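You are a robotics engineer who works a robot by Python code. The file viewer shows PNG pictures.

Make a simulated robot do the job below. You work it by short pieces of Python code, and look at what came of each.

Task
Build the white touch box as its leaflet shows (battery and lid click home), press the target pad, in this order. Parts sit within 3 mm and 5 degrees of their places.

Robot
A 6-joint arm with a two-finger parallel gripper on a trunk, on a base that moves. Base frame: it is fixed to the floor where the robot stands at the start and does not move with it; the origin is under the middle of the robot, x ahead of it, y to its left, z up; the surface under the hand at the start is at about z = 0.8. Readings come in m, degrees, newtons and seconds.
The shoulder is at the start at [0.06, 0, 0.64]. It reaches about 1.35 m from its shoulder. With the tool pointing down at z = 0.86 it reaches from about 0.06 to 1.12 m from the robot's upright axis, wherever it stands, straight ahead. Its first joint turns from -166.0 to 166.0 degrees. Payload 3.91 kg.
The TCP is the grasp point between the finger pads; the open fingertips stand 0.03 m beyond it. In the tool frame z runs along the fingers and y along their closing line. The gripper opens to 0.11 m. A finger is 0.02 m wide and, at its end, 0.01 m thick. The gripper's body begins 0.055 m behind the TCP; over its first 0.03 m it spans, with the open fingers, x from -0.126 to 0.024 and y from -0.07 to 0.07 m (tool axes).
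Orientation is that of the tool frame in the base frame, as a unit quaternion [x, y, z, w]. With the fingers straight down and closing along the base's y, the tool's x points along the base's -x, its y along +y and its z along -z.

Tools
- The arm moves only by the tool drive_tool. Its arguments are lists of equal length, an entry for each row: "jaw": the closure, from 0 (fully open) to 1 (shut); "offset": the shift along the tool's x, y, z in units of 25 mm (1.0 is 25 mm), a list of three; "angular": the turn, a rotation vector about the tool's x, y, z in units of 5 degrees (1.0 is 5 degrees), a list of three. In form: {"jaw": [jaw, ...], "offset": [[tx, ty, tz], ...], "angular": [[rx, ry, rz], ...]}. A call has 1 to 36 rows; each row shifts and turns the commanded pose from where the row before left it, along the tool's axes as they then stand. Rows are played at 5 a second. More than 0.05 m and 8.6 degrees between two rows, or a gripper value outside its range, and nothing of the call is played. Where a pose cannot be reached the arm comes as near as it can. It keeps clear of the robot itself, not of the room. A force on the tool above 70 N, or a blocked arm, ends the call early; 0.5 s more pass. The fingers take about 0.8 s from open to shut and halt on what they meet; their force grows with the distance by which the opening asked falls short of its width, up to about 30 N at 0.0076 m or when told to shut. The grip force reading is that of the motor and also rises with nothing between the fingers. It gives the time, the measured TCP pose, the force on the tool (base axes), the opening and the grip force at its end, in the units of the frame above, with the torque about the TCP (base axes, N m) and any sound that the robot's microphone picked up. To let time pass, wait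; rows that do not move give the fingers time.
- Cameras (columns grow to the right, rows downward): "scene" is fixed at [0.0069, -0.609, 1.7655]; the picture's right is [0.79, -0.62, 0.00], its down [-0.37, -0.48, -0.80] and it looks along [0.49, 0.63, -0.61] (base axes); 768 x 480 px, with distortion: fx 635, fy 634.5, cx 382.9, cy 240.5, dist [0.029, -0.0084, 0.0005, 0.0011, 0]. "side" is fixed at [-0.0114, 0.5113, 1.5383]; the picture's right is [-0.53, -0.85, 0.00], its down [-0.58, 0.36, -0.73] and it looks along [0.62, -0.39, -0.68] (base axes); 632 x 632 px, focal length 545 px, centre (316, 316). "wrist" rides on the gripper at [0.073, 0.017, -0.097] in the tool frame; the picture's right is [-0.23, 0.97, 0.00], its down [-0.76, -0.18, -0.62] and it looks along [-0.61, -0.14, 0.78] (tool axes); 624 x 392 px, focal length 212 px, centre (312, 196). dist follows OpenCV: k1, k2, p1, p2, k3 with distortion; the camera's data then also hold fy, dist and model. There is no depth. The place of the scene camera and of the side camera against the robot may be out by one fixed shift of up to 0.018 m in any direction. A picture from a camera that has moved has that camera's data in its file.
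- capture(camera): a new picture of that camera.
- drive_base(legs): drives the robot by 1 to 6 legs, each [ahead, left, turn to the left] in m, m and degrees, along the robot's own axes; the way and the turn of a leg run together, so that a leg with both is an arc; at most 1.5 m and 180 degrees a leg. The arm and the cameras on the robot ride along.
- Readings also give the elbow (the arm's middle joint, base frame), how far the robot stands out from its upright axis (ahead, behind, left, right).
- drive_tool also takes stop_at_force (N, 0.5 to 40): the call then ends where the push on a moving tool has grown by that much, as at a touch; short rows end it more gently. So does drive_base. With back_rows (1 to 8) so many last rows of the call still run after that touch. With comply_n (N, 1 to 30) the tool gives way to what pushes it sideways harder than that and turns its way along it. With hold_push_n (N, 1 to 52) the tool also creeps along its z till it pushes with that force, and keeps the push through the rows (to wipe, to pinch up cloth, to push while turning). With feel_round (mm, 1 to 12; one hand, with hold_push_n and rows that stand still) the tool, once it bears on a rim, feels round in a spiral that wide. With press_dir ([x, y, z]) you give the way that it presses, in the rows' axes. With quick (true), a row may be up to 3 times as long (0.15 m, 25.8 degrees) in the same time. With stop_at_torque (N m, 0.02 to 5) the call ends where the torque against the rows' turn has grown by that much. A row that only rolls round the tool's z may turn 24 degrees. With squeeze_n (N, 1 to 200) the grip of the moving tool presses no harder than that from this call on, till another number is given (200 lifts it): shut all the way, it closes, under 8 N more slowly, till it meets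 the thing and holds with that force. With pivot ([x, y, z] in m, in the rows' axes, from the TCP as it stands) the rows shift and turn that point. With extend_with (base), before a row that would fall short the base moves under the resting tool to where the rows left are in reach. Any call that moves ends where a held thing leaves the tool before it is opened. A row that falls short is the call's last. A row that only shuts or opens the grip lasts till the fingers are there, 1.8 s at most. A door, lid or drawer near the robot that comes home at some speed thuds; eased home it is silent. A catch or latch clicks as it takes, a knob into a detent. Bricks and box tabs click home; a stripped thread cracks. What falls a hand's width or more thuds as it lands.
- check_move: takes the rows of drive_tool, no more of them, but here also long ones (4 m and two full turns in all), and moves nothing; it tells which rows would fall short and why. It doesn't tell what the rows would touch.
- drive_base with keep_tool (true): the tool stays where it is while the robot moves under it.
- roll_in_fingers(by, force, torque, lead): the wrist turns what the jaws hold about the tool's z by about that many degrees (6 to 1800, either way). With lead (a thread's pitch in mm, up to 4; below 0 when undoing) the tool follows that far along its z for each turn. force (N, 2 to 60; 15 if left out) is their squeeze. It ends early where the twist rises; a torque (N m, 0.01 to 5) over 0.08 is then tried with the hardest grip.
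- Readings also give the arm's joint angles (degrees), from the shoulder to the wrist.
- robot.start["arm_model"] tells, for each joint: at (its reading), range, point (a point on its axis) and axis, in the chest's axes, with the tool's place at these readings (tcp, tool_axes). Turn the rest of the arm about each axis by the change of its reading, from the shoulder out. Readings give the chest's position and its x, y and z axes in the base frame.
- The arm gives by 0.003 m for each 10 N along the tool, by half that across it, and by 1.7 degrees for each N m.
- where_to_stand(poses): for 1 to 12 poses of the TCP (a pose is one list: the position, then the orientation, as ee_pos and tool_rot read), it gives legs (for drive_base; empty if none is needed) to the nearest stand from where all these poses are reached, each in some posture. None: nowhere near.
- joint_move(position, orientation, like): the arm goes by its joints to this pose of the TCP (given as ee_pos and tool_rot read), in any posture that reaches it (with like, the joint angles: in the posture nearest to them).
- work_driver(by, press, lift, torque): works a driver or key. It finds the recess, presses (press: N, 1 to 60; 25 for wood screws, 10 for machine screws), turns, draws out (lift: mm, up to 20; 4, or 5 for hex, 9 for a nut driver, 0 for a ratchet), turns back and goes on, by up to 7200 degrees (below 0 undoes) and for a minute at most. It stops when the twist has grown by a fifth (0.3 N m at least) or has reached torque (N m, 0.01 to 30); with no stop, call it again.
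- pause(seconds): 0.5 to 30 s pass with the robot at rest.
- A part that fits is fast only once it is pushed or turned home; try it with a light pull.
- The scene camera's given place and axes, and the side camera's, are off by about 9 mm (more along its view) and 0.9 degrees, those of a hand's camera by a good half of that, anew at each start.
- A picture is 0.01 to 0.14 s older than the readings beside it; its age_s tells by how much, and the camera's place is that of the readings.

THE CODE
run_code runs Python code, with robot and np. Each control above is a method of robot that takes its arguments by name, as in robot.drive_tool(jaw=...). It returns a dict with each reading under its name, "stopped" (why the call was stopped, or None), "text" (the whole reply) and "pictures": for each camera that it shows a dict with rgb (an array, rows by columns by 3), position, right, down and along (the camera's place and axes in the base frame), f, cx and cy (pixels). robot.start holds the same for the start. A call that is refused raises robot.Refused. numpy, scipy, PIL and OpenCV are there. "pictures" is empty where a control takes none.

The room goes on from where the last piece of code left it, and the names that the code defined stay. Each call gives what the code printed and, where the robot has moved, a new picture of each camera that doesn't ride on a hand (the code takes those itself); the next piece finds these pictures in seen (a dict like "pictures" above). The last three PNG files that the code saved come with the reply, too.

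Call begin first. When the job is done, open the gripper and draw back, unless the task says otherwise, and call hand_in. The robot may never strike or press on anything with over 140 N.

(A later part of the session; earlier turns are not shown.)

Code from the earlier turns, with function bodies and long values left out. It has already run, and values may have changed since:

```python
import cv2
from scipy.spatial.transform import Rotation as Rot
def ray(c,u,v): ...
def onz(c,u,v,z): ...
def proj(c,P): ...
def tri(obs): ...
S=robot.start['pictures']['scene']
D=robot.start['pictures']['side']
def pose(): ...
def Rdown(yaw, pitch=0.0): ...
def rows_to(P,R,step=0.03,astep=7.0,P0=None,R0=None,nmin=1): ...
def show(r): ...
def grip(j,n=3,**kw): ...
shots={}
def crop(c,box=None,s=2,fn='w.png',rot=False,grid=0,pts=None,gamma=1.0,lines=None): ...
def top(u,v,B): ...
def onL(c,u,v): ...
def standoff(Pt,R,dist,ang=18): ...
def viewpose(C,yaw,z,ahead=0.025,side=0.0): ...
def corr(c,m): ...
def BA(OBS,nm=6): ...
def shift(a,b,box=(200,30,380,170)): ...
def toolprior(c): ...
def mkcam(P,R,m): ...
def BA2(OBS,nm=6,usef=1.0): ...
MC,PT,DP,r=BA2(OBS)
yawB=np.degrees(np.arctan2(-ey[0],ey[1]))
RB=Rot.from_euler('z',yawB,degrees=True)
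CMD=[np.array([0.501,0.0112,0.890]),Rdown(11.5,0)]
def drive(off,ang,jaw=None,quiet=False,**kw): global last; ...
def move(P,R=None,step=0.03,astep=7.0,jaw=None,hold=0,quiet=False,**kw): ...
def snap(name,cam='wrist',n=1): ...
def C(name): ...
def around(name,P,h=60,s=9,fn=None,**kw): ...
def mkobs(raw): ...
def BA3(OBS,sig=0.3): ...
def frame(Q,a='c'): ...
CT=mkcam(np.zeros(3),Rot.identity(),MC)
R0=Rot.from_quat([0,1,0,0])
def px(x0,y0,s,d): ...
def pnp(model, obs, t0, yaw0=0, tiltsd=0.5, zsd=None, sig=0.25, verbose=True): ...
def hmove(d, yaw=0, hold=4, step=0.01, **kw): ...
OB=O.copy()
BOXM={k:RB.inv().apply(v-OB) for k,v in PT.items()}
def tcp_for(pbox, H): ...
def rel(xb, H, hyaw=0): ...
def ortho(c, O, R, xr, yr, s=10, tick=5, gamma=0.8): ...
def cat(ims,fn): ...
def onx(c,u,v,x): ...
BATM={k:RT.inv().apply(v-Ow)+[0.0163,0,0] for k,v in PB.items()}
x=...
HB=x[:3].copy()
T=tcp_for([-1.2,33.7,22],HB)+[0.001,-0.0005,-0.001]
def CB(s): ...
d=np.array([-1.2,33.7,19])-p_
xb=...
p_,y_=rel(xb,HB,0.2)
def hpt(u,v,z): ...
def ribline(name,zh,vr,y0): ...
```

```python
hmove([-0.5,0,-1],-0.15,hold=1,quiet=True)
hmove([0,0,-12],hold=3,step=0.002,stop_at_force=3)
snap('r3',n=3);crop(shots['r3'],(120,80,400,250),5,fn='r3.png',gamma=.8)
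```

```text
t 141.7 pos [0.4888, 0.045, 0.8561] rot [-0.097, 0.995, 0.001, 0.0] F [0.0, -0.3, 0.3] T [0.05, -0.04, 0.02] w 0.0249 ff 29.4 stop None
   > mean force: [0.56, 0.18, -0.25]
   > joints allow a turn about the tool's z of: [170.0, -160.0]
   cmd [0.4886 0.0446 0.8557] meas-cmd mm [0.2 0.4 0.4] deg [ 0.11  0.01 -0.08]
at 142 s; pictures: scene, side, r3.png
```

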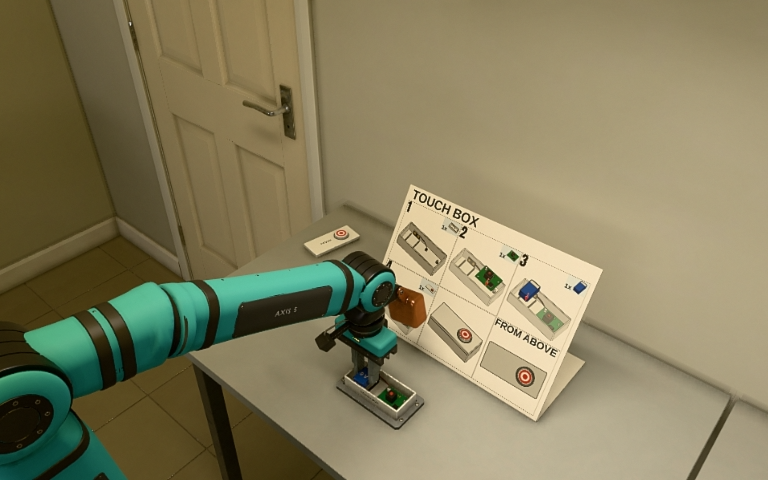

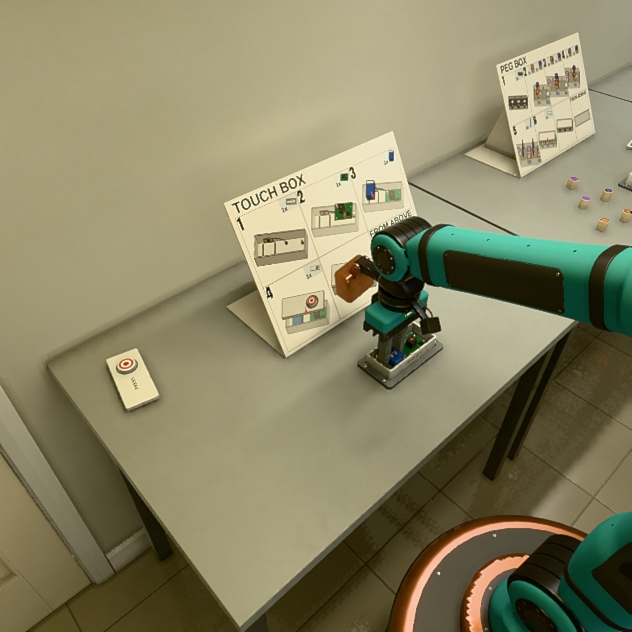

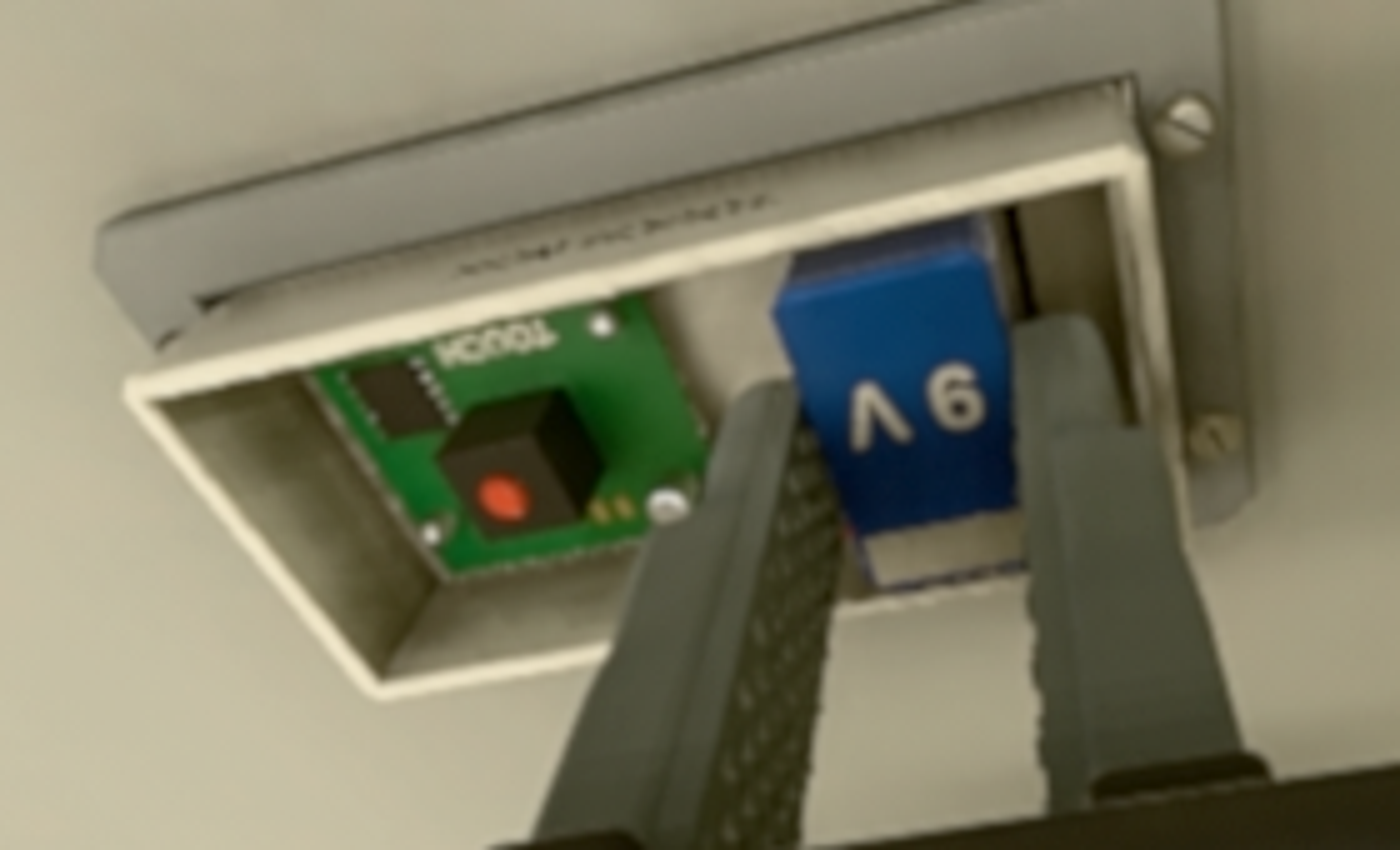

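```python
xb=pnp(BOXM,px(120,80,5,dict(iNR=(153,402),iNL=(1124,179),iFR=(384,680),pinA=(602,324),pinB=(431,534),sNL=(1186,124),sFL=(1217,435))),[0,-30,-30],tiltsd=0.1)
p_,y_=rel(xb,HB,0.2);print(p_,y_)
print(ribline('r3',xb[2]-22,[-14,-12,-10,-8,-6,-4,-2],14.5))
hmove([0,0,-17],hold=2,step=0.001,stop_at_force=4)
last=robot.pause(seconds=0.6);show(last)
snap('r4',n=3);crop(shots['r4'],(120,80,400,250),5,fn='r4.png',gamma=.8)
```

```text
pose mm/deg [ -0.33 -32.53 -27.79   0.11   0.14  -0.26] sd [0.08 0.08 0.15 0.09 0.09 0.07] rms px 0.45
[-0.6894 32.8355  5.5059] 0.4570809375118517
[(-14, 15.37), (-12, 15.23), (-10, 15.43), (-8, 15.42), (-6, 15.4), (-4, 15.2), (-2, 15.29)]
t 145.3 pos [0.4873, 0.0458, 0.8476] rot [-0.097, 0.995, 0.001, 0.0] F [-0.6, 0.0, 0.1] T [-0.01, 0.0, 0.01] w 0.0249 ff 30.0 stop stopped in row 15: the force on the tool changed by as much as was asked; the commanded pose now lies on the row's line, as far along as the tool got
   > joints allow a turn about the tool's z of: [170.0, -160.0]
   > stopped in row 15: the force on the tool changed by as much as was asked; the commanded pose now lies on the row's line, as far along as the tool got
   cmd [0.4873 0.0458 0.8476] meas-cmd mm [0. 0. 0.] deg [0. 0. 0.]
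t 145.9 pos [0.4873, 0.0458, 0.8476] rot [-0.097, 0.995, 0.001, 0.0] F [-0.5, 0.9, -0.2] T [0.0, -0.01, 0.04] w 0.0249 ff 30.1 stop None
   > mean force: [0.04, 0.08, -0.57]
at 146 s; pictures: scene, side, r4.png
```

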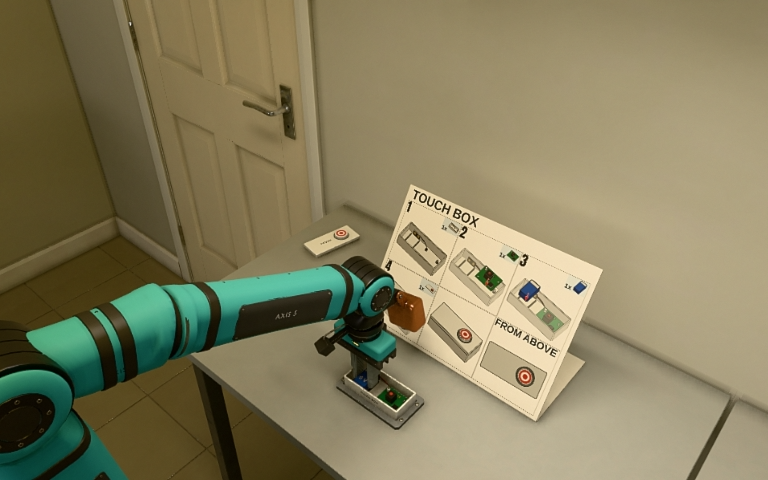

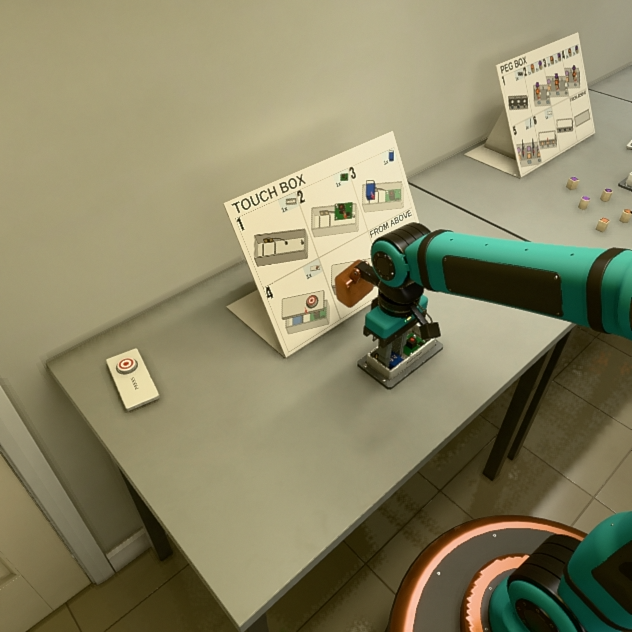

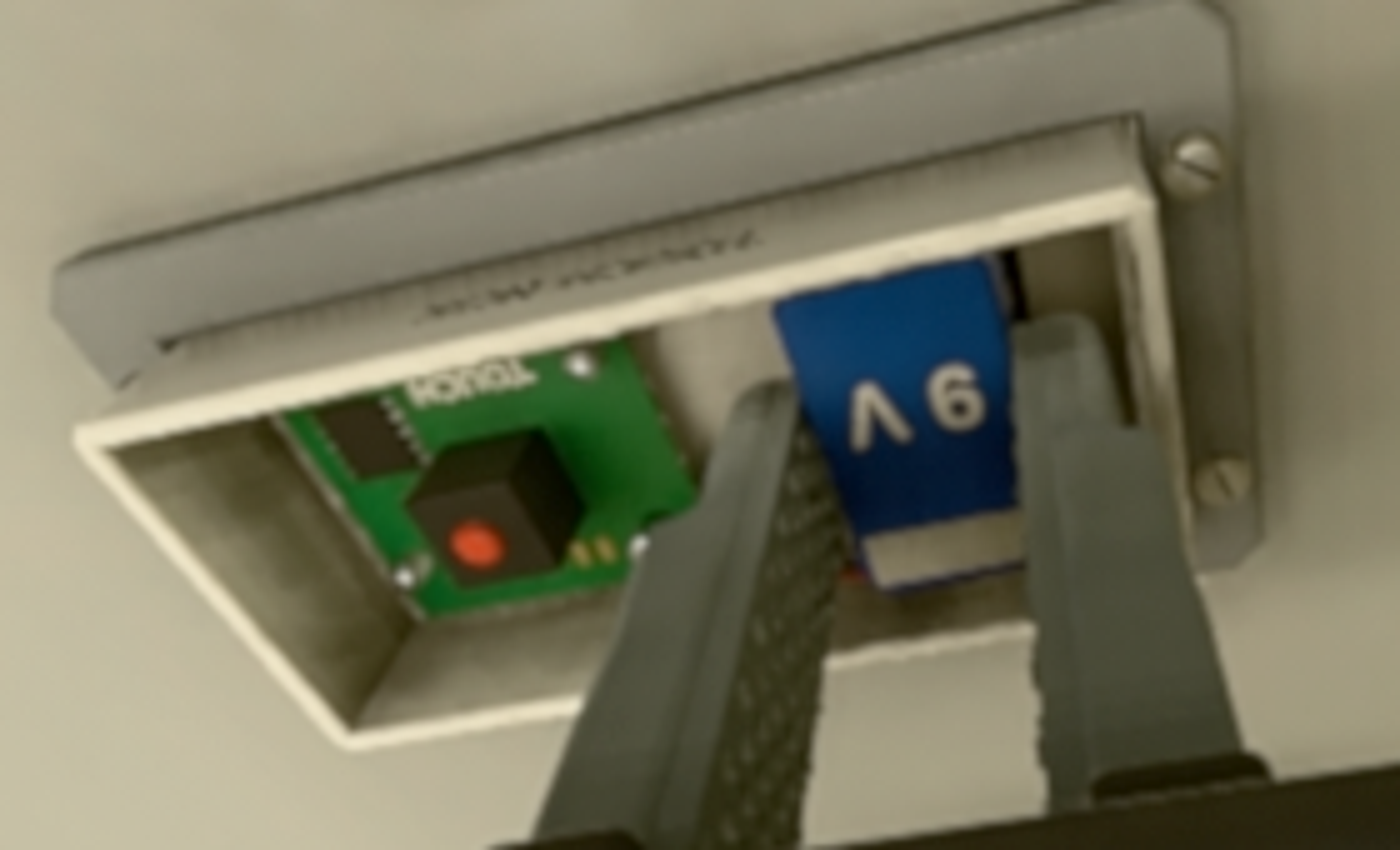

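```python
xb=pnp(BOXM,px(120,80,5,dict(iNR=(106,449),iNL=(1132,219),iFR=(353,733),pinA=(581,364),pinB=(405,577),sNL=(1196,162),sFL=(1223,481))),[0,-30,-30],tiltsd=0.1)
p_,y_=rel(xb,HB,0.2);print(p_,y_)
print(ribline('r4',xb[2]-22,[-12,-10,-8,-6],14.5))
crop(shots['r4'],(260,100,370,220),9,fn='r4.png',gamma=.6,grid=10)
```

```text
pose mm/deg [  0.6  -33.17 -17.99   0.06   0.01  -0.47] sd [0.08 0.08 0.14 0.09 0.09 0.07] rms px 0.42
[-1.7388 33.4434 -4.2646] 0.6741877005546149
[(-12, 14.53), (-10, 14.64), (-8, 14.6), (-6, 14.12)]
at 146 s; pictures: r4.png
```

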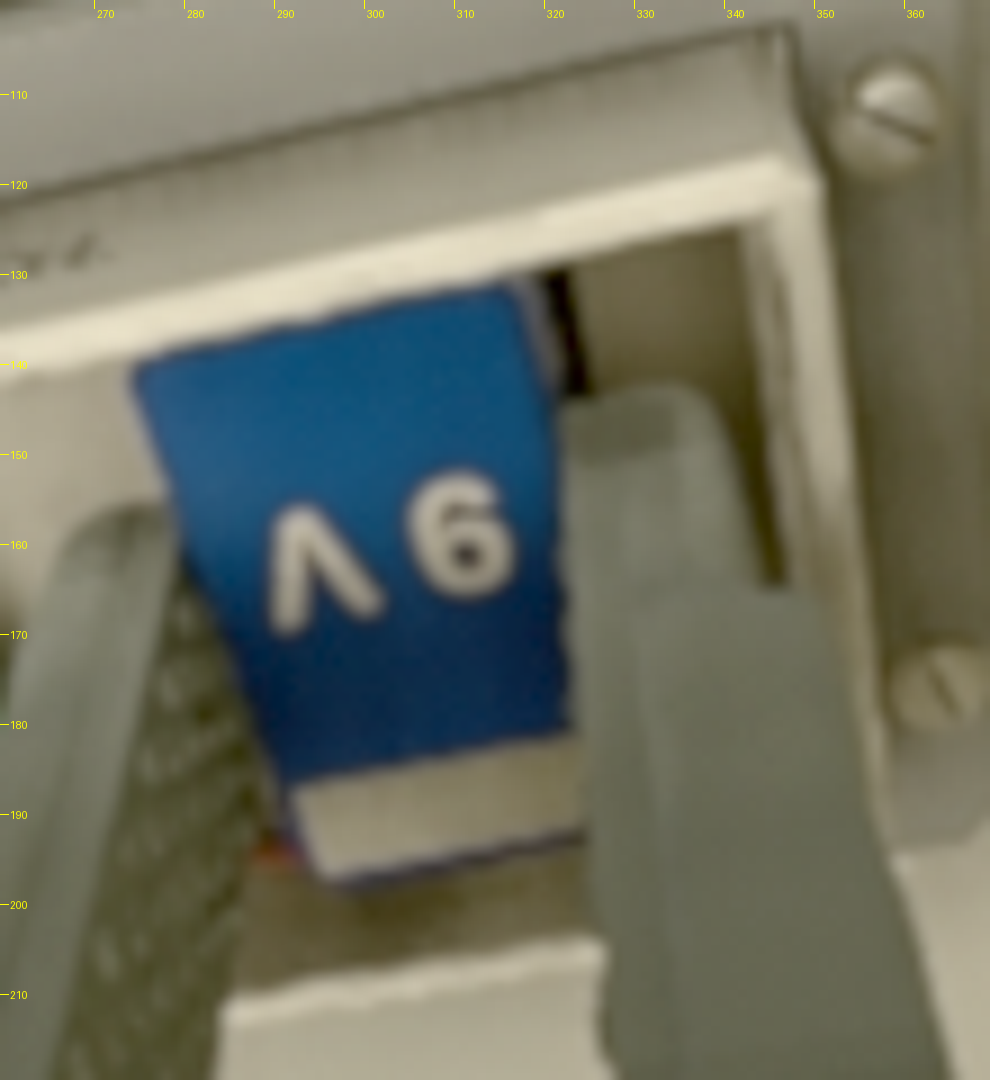

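```python
hmove([0.7,0.1,0],-0.3,hold=2,quiet=True)
for i in range(8):
    r=hmove([0,0,-1.0],hold=3,step=0.001,quiet=True)
    extra=[l for l in r['text'].split('\n') if not any(l.startswith(k) for k in ['time','ee_pos','tool_rot','wrist_force:','torque:','gripper_width','finger_force','joint','elbow','robot x','stands out','chest'])]
    print(i,CMD[0][2].round(4),r['ee_pos'],r['torque'],extra)
    if r['wrist_force'][2]>16 or 'click' in r['text']: break
snap('r5',n=3);crop(shots['r5'],(120,80,400,250),5,fn='r5.png',gamma=.8)
```

```text
0 0.8466 [0.4893, 0.0461, 0.8472] [0.03, 0.09, 0.03] ['mean force: [-4.35, -0.78, 2.25]']
1 0.8456 [0.4893, 0.0461, 0.8469] [-0.02, 0.12, -0.02] ['mean force: [-4.3, -0.35, 4.95]']
2 0.8446 [0.4893, 0.0461, 0.8469] [-0.03, 0.14, 0.0] ['mean force: [-4.53, -0.23, 5.08]']
3 0.8436 [0.4891, 0.045, 0.8456] [0.03, 0.17, 0.02] ['mean force: [-6.91, 0.9, 6.49]']
4 0.8426 [0.489, 0.045, 0.8453] [-0.04, 0.15, 0.0] ['mean force: [-5.96, -0.25, 7.71]']
5 0.8416 [0.4881, 0.0449, 0.8433] [-0.01, 0.13, -0.01] ['mean force: [-5.23, -0.62, 6.53]']
6 0.8406 [0.4878, 0.0453, 0.8437] [0.02, 0.09, -0.01] ['mean force: [-4.71, -0.54, 6.55]', 'heard: snap']
7 0.8396 [0.4878, 0.0453, 0.8437] [0.0, 0.09, 0.02] ['mean force: [-4.59, -0.32, 6.45]']
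at 155 s; pictures: scene, side, r5.png
```

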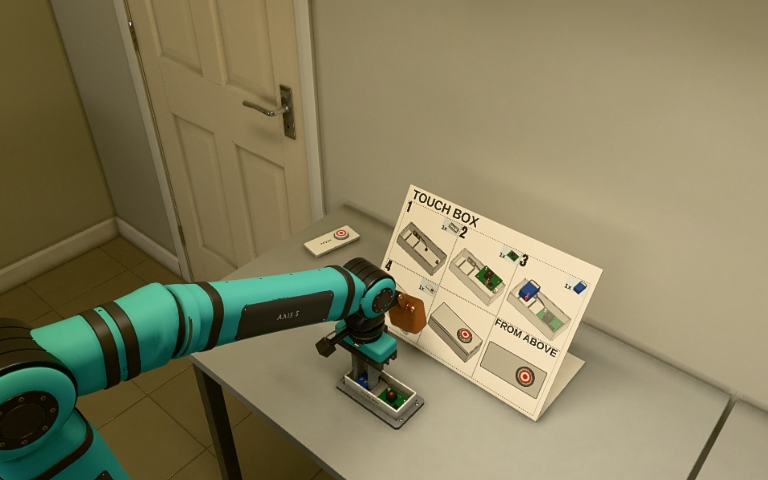

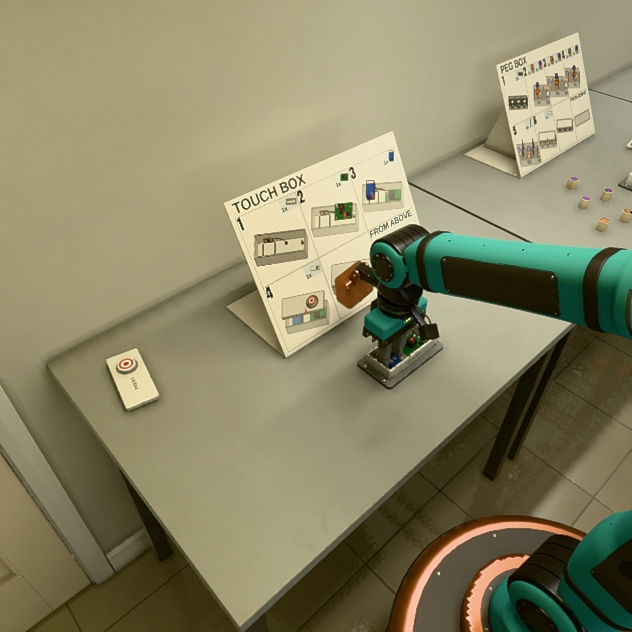

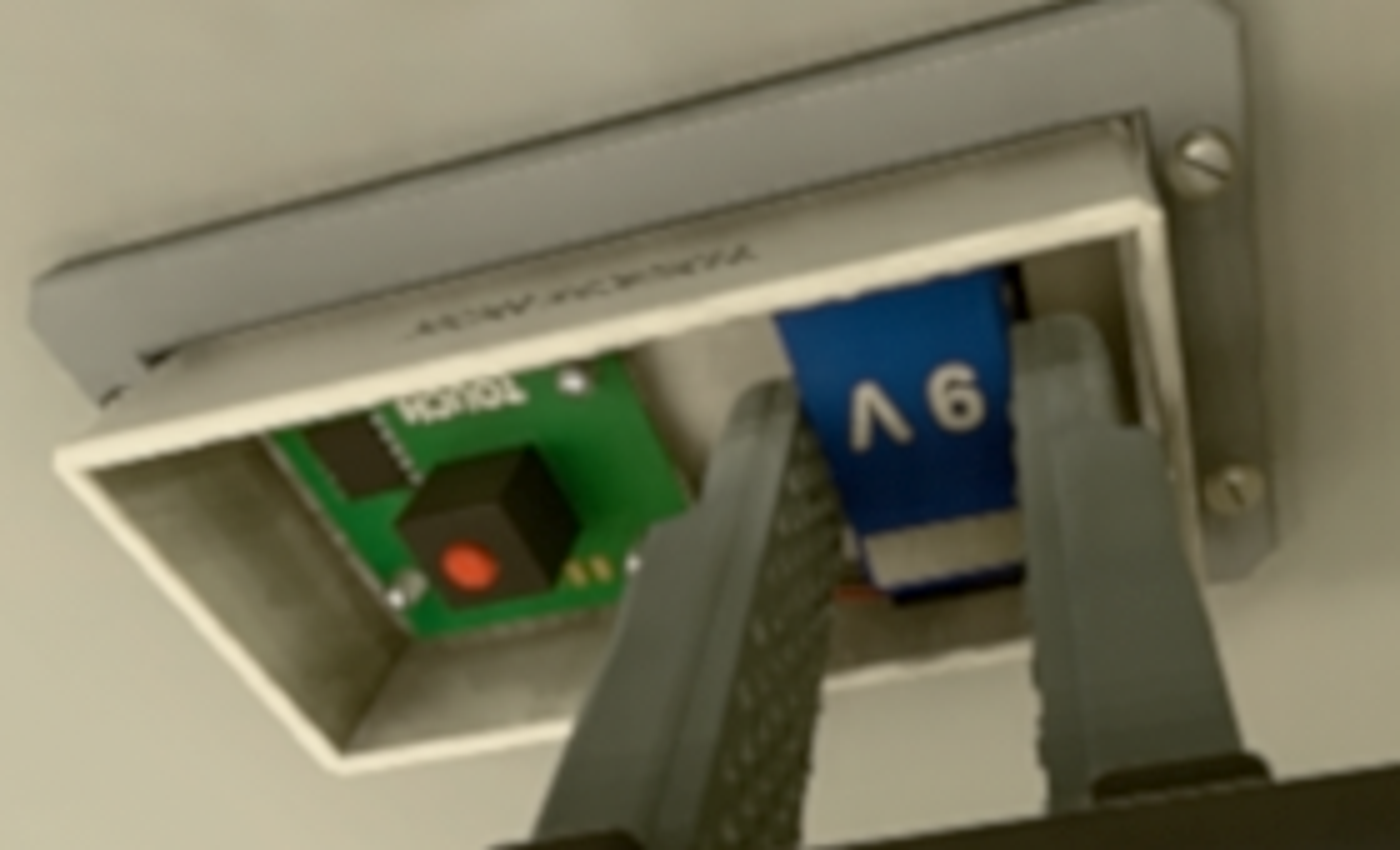

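```python
def brief(r):
    extra=[l for l in r['text'].split('\n') if not any(l.startswith(k) for k in ['time','ee_pos','tool_rot','wrist_force:','torque:','gripper_width','finger_force','joint','elbow','robot x','stands out','chest'])]
    print(CMD[0].round(4),r['ee_pos'],r['torque'],r['gripper_width'],extra)
brief(hmove([-1.0,0,0],hold=3,quiet=True))
brief(hmove([0,0,-1.2],hold=3,quiet=True))
brief(hmove([0,0,-1.2],hold=3,quiet=True))
snap('r6',n=3);crop(shots['r6'],(120,80,400,250),5,fn='r6.png',gamma=.8)
```

```text
[0.487  0.0459 0.8396] [0.4884, 0.0452, 0.8416] [-0.07, 0.03, 0.04] 0.0249 ['mean force: [-2.11, -1.68, 6.32]']
[0.487  0.0459 0.8384] [0.4884, 0.0454, 0.8412] [-0.05, 0.06, -0.02] 0.0249 ['mean force: [-1.78, -1.64, 7.57]']
[0.487  0.0459 0.8372] [0.4884, 0.0454, 0.8411] [-0.1, 0.03, -0.01] 0.0249 ['mean force: [-1.31, -1.9, 11.04]']
at 158 s; pictures: scene, side, r6.png
```

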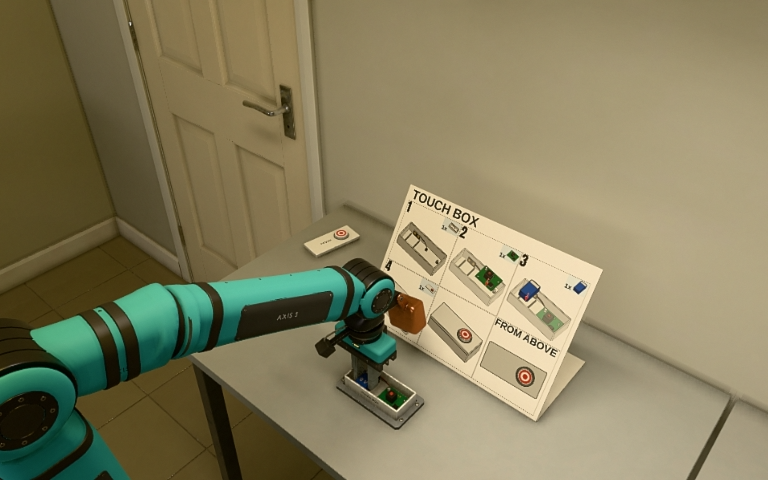

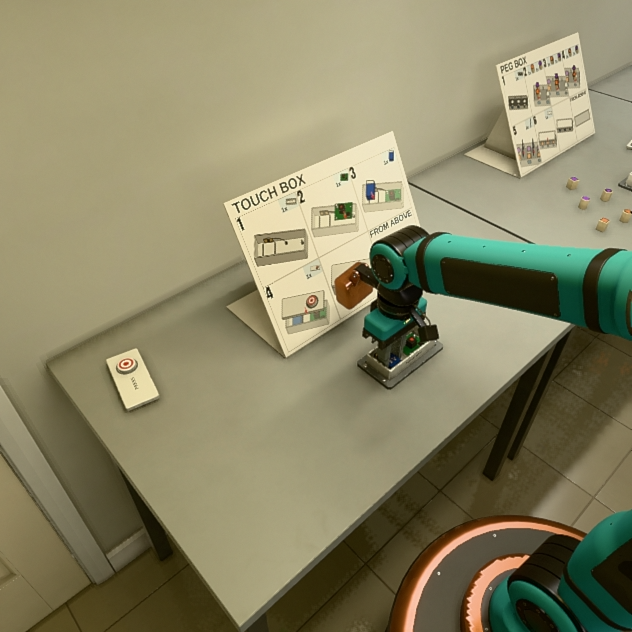

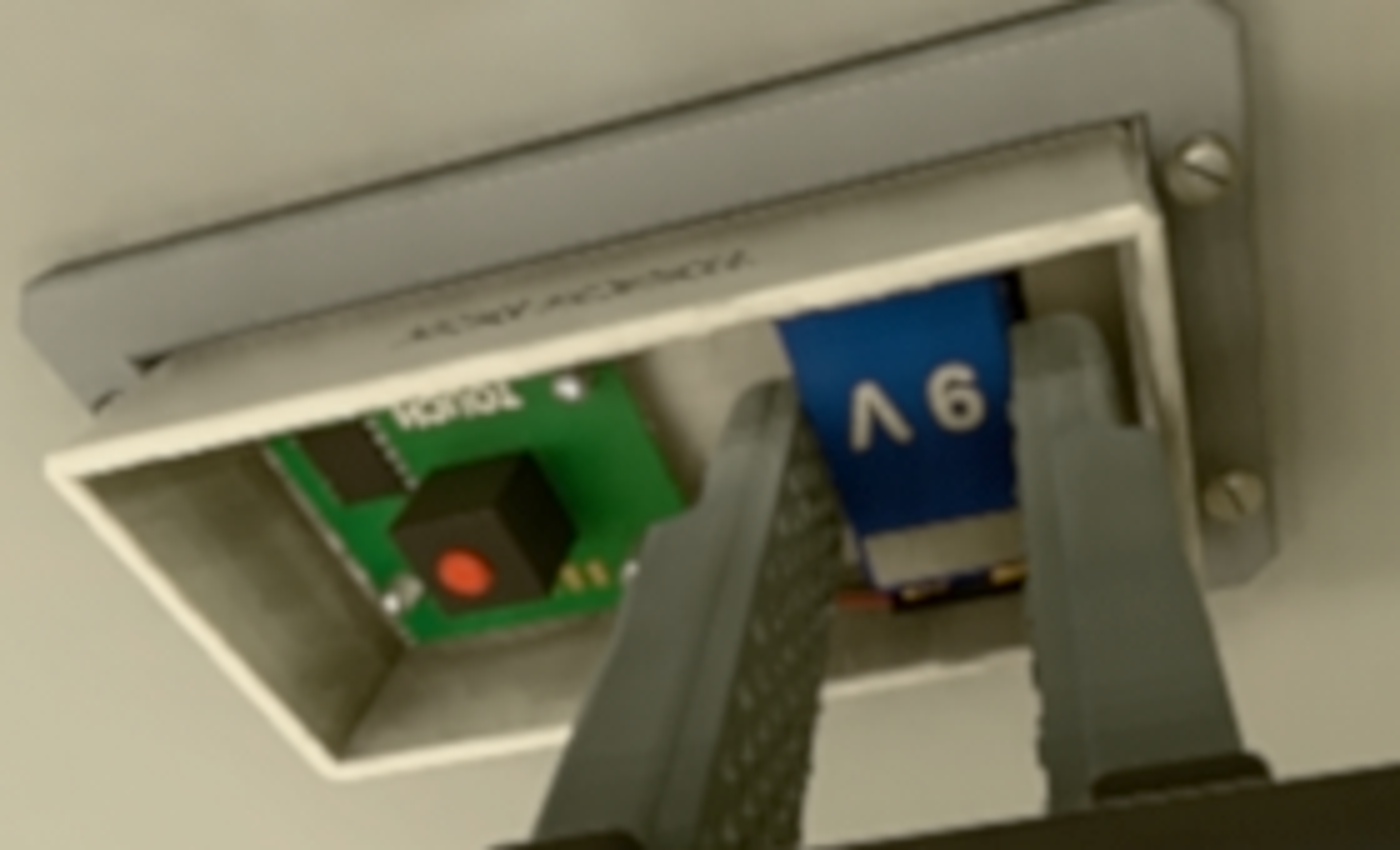

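```python
xb=pnp(BOXM,px(120,80,5,dict(iNR=(77,478),iNL=(1137,238),iFR=(338,763),pinA=(568,387),pinB=(393,603))),[0,-30,-12],tiltsd=0.1)
print(rel(xb,HB,0.2))
brief(hmove([-0.3,-0.3,3.2],hold=3,step=0.001,quiet=True))
brief(grip(1-0.0305/0.11,5,quiet=True))
brief(hmove([0,0,30],hold=0,step=0.004,quiet=True,stop_at_force=5))
move([0.535,0.035,0.885],Rdown(yawB),jaw=0.0,hold=5)
snap('r7',n=4);crop(shots['r7'],(130,0,410,170),5,fn='r7.png',gamma=.8)
move([0.50,0.035,0.89],Rdown(-79),jaw=0.0,hold=5)
snap('r8',n=4);crop(shots['r8'],(180,20,400,240),5,fn='r8.png',gamma=.8)
```

```text
pose mm/deg [  0.67 -33.08 -12.37   0.05   0.09  -0.11] sd [0.1  0.1  0.18 0.1  0.09 0.08] rms px 0.34
(array([-1.5761, 33.3579, -9.8736]), np.float64(0.3102140645052794))
[0.4867 0.0455 0.8404] [0.4884, 0.0451, 0.8411] [0.06, 0.02, 0.01] 0.0249 ['mean force: [-0.67, 1.97, 3.82]']
[0.4867 0.0455 0.8404] [0.4884, 0.0451, 0.8407] [0.0, 0.01, 0.0] 0.0311 ['mean force: [-0.02, -0.01, 0.04]']
[0.4868 0.0454 0.8704] [0.4886, 0.0454, 0.869] [0.03, 0.0, -0.02] 0.0311 []
t 164.8 pos [0.5366, 0.0339, 0.8845] rot [-0.094, 0.996, 0.001, -0.003] F [0.3, 0.3, -0.1] T [-0.03, 0.01, 0.01] w 0.1097 ff 0.1 stop None
   > mean force: [0.18, -0.45, -0.03]
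   > joints allow a turn about the tool's z of: [180.0, -160.0]
   cmd [0.535 0.035 0.885] meas-cmd mm [ 1.6 -1.1 -0.5] deg [ 0.08  0.35 -0.04]
t 168.6 pos [0.5016, 0.0338, 0.8898] rot [0.636, 0.772, -0.001, -0.001] F [0.4, -0.3, 1.3] T [-0.01, 0.0, 0.0] w 0.1097 ff 0.1 stop None
   > mean force: [-0.01, 0.08, -0.01]
   > joints allow a turn about the tool's z of: [80.0, -250.0]
   cmd [0.5   0.035 0.89 ] meas-cmd mm [ 1.6 -1.2 -0.2] deg [-0.02  0.16  0.03]
at 169 s; pictures: scene, side, r7.png, r8.png
```

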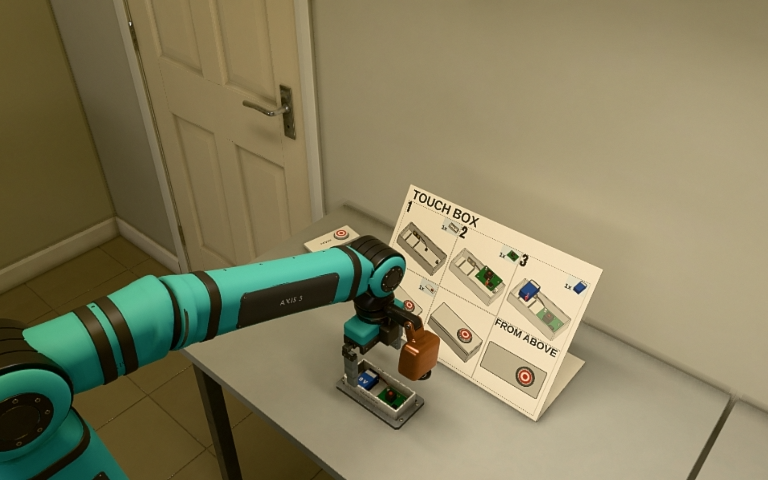

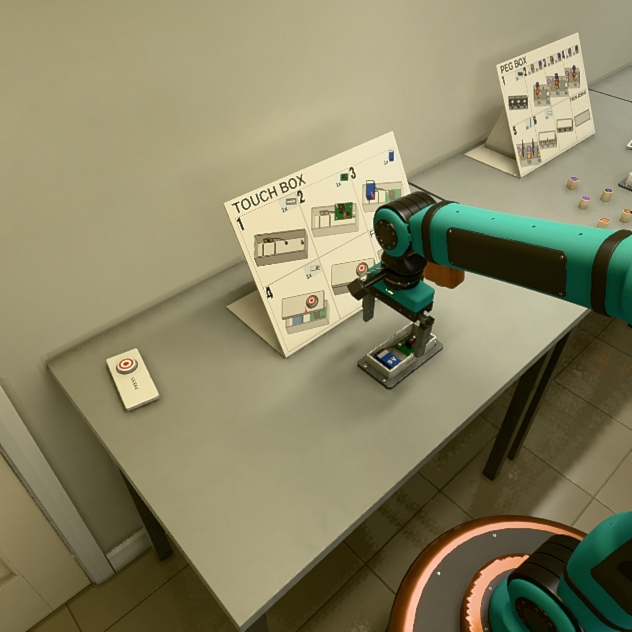

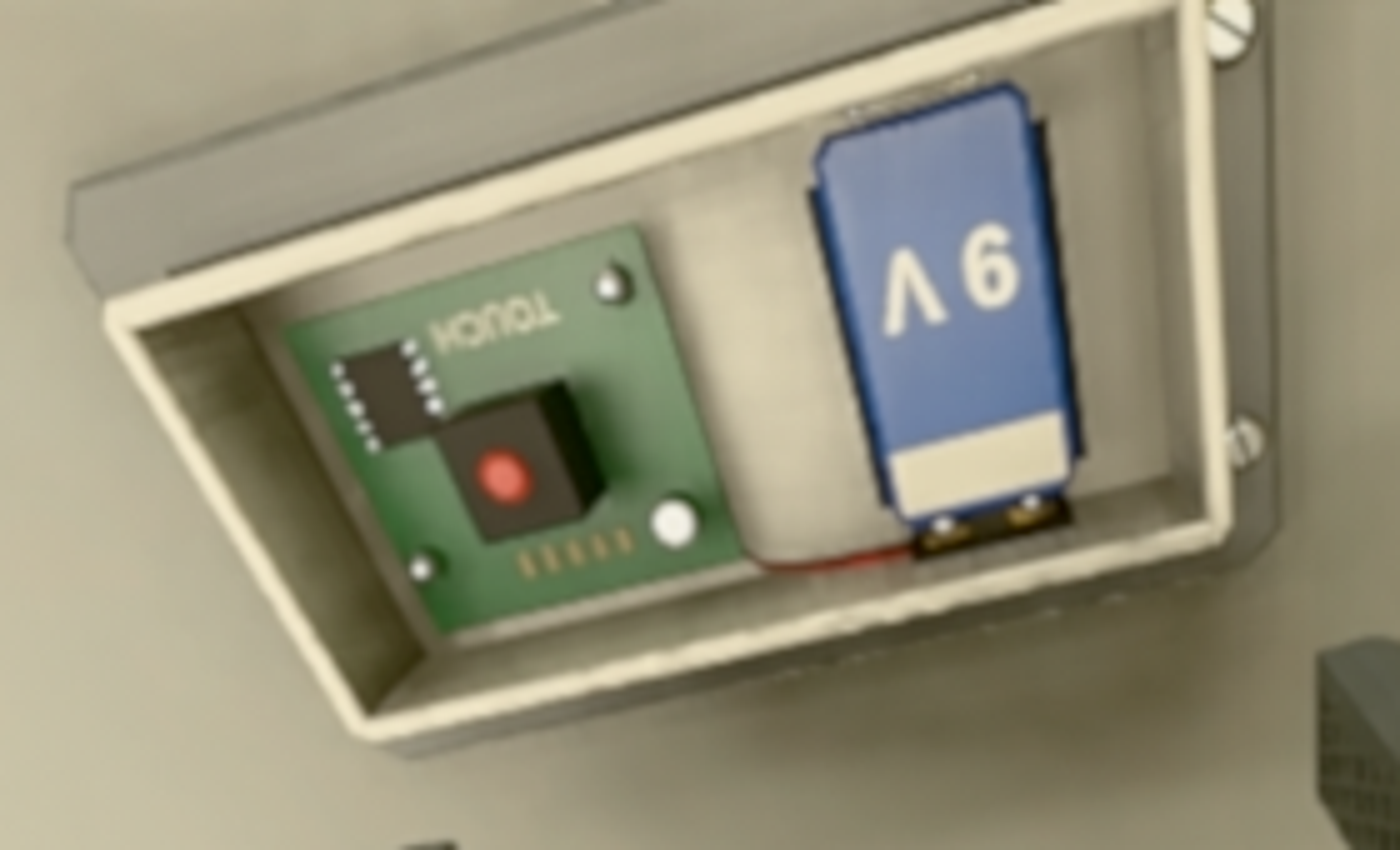

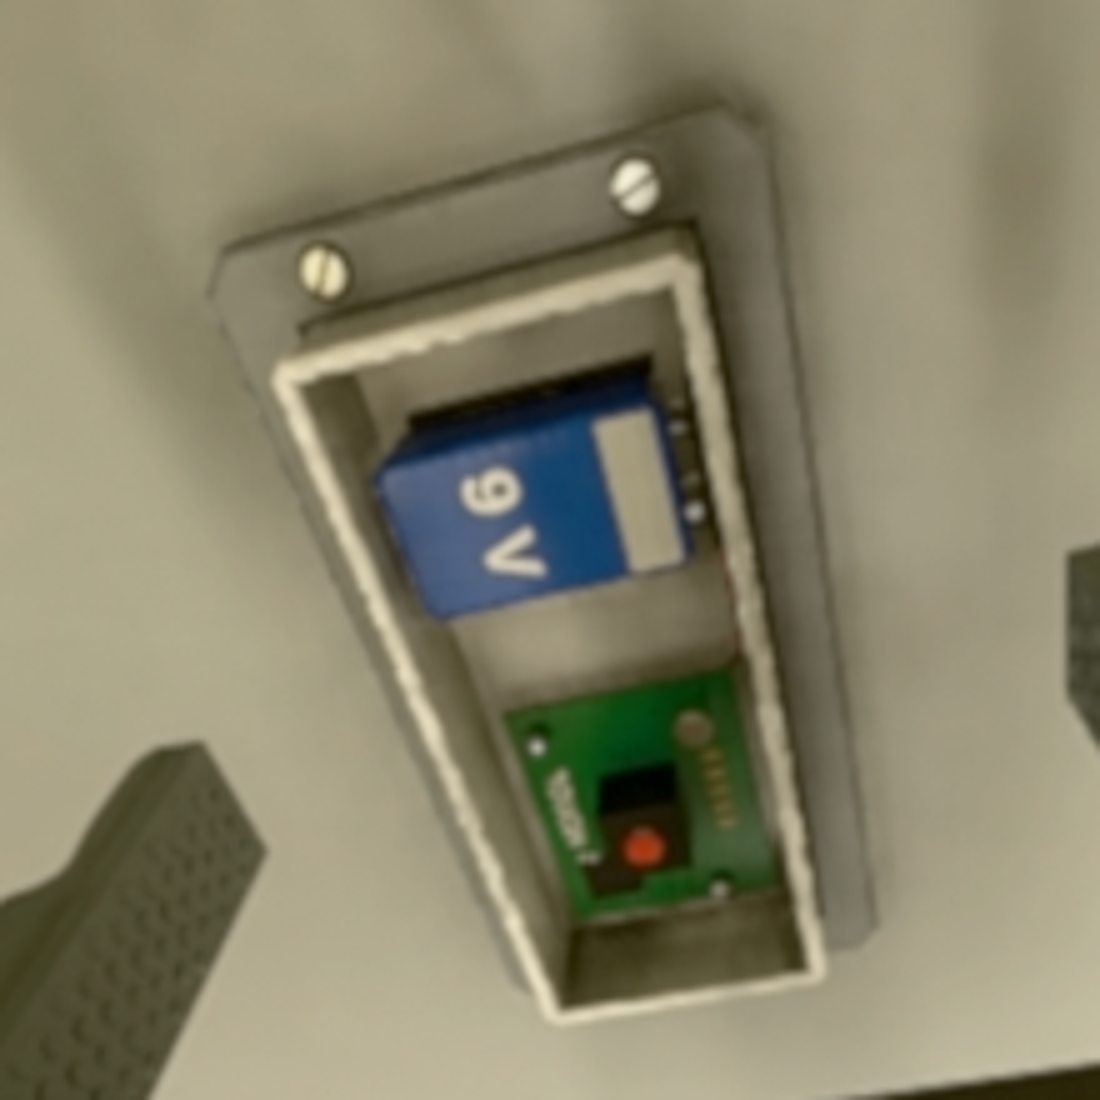

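```python
rawr={'r7':((130,0,5),dict(iNR=(135,331),iNL=(1180,12),iFR=(368,718),iFL=(1208,524),wNR=(888,455),wNL=(1060,410),wFR=(904,520),wFL=(1070,479),nine=(993,279),Vt=(901,258),btn=(504,477),pinA=(608,287),pinB=(421,569),cNL=(637,224),cNR=(280,325))),
'r8':((180,20,5),dict(iNR=(563,1010),iNL=(297,385),iFR=(808,967),iFL=(673,285),wNR=(629,573),wNL=(593,420),wFR=(684,561),wFL=(650,407),nine=(500,490),Vt=(492,562),btn=(643,848),pinA=(537,746),pinB=(720,889),cNL=(503,712),cNR=(576,922)))}
Q=BA3(mkobs(rawr));OB2,yawB2=frame(Q,'i')
print('table far corner',onz(S,345,204,0.8),onz(D,47,362,0.8),onz(S,732,396,0.8))
for n,s_,d_ in [('a',(304,245),(126,409)),('b',(317,255),(159,396)),('c',(360,235),(138,348)),('d',(347,225),(106,358))]:
    print(n,tri([(S,*s_),(D,*d_)]))
```

```text
rms 0.3911349377829589 [[ 0.4405 -0.2671 -0.1338]
 [-0.4405  0.2671  0.1338]]
[0.4951 0.0144 0.8309] 10.566709711660371 10.918193526671791
Vt [0.4791 0.0405 0.8217] [-10.89  28.58  -9.21]
btn [ 0.5    -0.0124  0.8268] [ -0.07 -27.21  -4.11]
cNL [0.4749 0.0068 0.8093] [-21.23  -3.75 -21.6 ]
cNR [ 0.4836 -0.0422  0.812 ] [-21.7  -53.58 -18.86]
iFL [0.5087 0.079  0.8315] [25.21 60.97  0.61]
iFR [ 0.531  -0.0406  0.8299] [ 25.18 -60.66  -1.04]
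iNL [0.4591 0.0696 0.8323] [-25.21  60.86   1.37]
iNR [ 0.4815 -0.0503  0.83  ] [-25.18 -61.17  -0.94]
nine [0.4818 0.0515 0.8217] [-6.24 38.94 -9.19]
pinA [0.481  0.0029 0.8149] [-15.91  -8.76 -16.01]
pinB [ 0.5145 -0.0325  0.815 ] [ 10.47 -49.69 -15.9 ]
wFL [0.5049 0.0621 0.8216] [18.36 45.1  -9.33]
wFR [0.509  0.0394 0.8219] [18.3  22.06 -9.03]
wNL [0.4966 0.0605 0.8208] [  9.92  45.02 -10.11]
wNR [0.5006 0.0378 0.822 ] [ 9.7  21.99 -8.89]
table far corner [0.8071 0.579  0.8   ] [0.8222 0.5711 0.8   ] [ 1.0065 -0.3978  0.8   ]
a [0.6192 0.4817 0.8151]
b [0.6195 0.4265 0.8154]
c [0.7428 0.4207 0.8209]
d [0.7446 0.477  0.8215]
at 169 s; pictures: none, as the robot has not moved
```

```python
LC=np.array([0.692,0.452,0.81])
move([0.48,0.10,0.94],Rdown(0),quiet=True)
move([0.55,0.38,0.94],Rdown(90),quiet=True)
move([0.675,0.475,0.90],Rdown(90),hold=5)
snap('l1',n=4);crop(shots['l1'],(150,0,430,200),5,fn='l1.png',grid=20)
move([0.68,0.45,0.90],Rdown(178),hold=5)
snap('l2',n=4);crop(shots['l2'],(150,0,430,220),5,fn='l2.png',grid=20)
move([0.63,0.45,0.90],Rdown(30),hold=5)
snap('l3',n=4);crop(shots['l3'],(150,50,430,250),5,fn='l3.png',grid=20)
```

```text
t 177.8 pos [0.6744, 0.4747, 0.8993] rot [-0.706, 0.708, 0.001, 0.0] F [-0.2, 0.4, 0.6] T [0.0, 0.01, 0.02] w 0.1097 ff 0.1 stop None
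   > mean force: [0.43, -0.01, 0.05]
   > joints allow a turn about the tool's z of: [220.0, -120.0]
   cmd [0.675 0.475 0.9  ] meas-cmd mm [-0.6 -0.3 -0.7] deg [ 0.08  0.08 -0.16]
t 181.5 pos [0.6808, 0.4476, 0.9005] rot [1.0, -0.017, -0.002, 0.001] F [0.5, 0.8, -0.1] T [0.01, -0.02, 0.03] w 0.1097 ff 0.2 stop None
   > mean force: [0.01, 0.12, -0.13]
   > joints allow a turn about the tool's z of: [310.0, -30.0]
   cmd [0.68 0.45 0.9 ] meas-cmd mm [ 0.8 -2.4  0.5] deg [-0.11  0.23  0.05]
t 187.0 pos [0.6319, 0.4494, 0.8996] rot [-0.258, 0.966, 0.0, -0.003] F [-0.5, 0.0, -0.1] T [0.02, -0.02, 0.0] w 0.1097 ff 0.1 stop None
   > mean force: [0.06, -0.07, 0.13]
   > joints allow a turn about the tool's z of: [160.0, -180.0]
   cmd [0.63 0.45 0.9 ] meas-cmd mm [ 1.9 -0.6 -0.4] deg [-0.09  0.33 -0.09]
at 187 s; pictures: scene, side, l1.png, l2.png, l3.png
```

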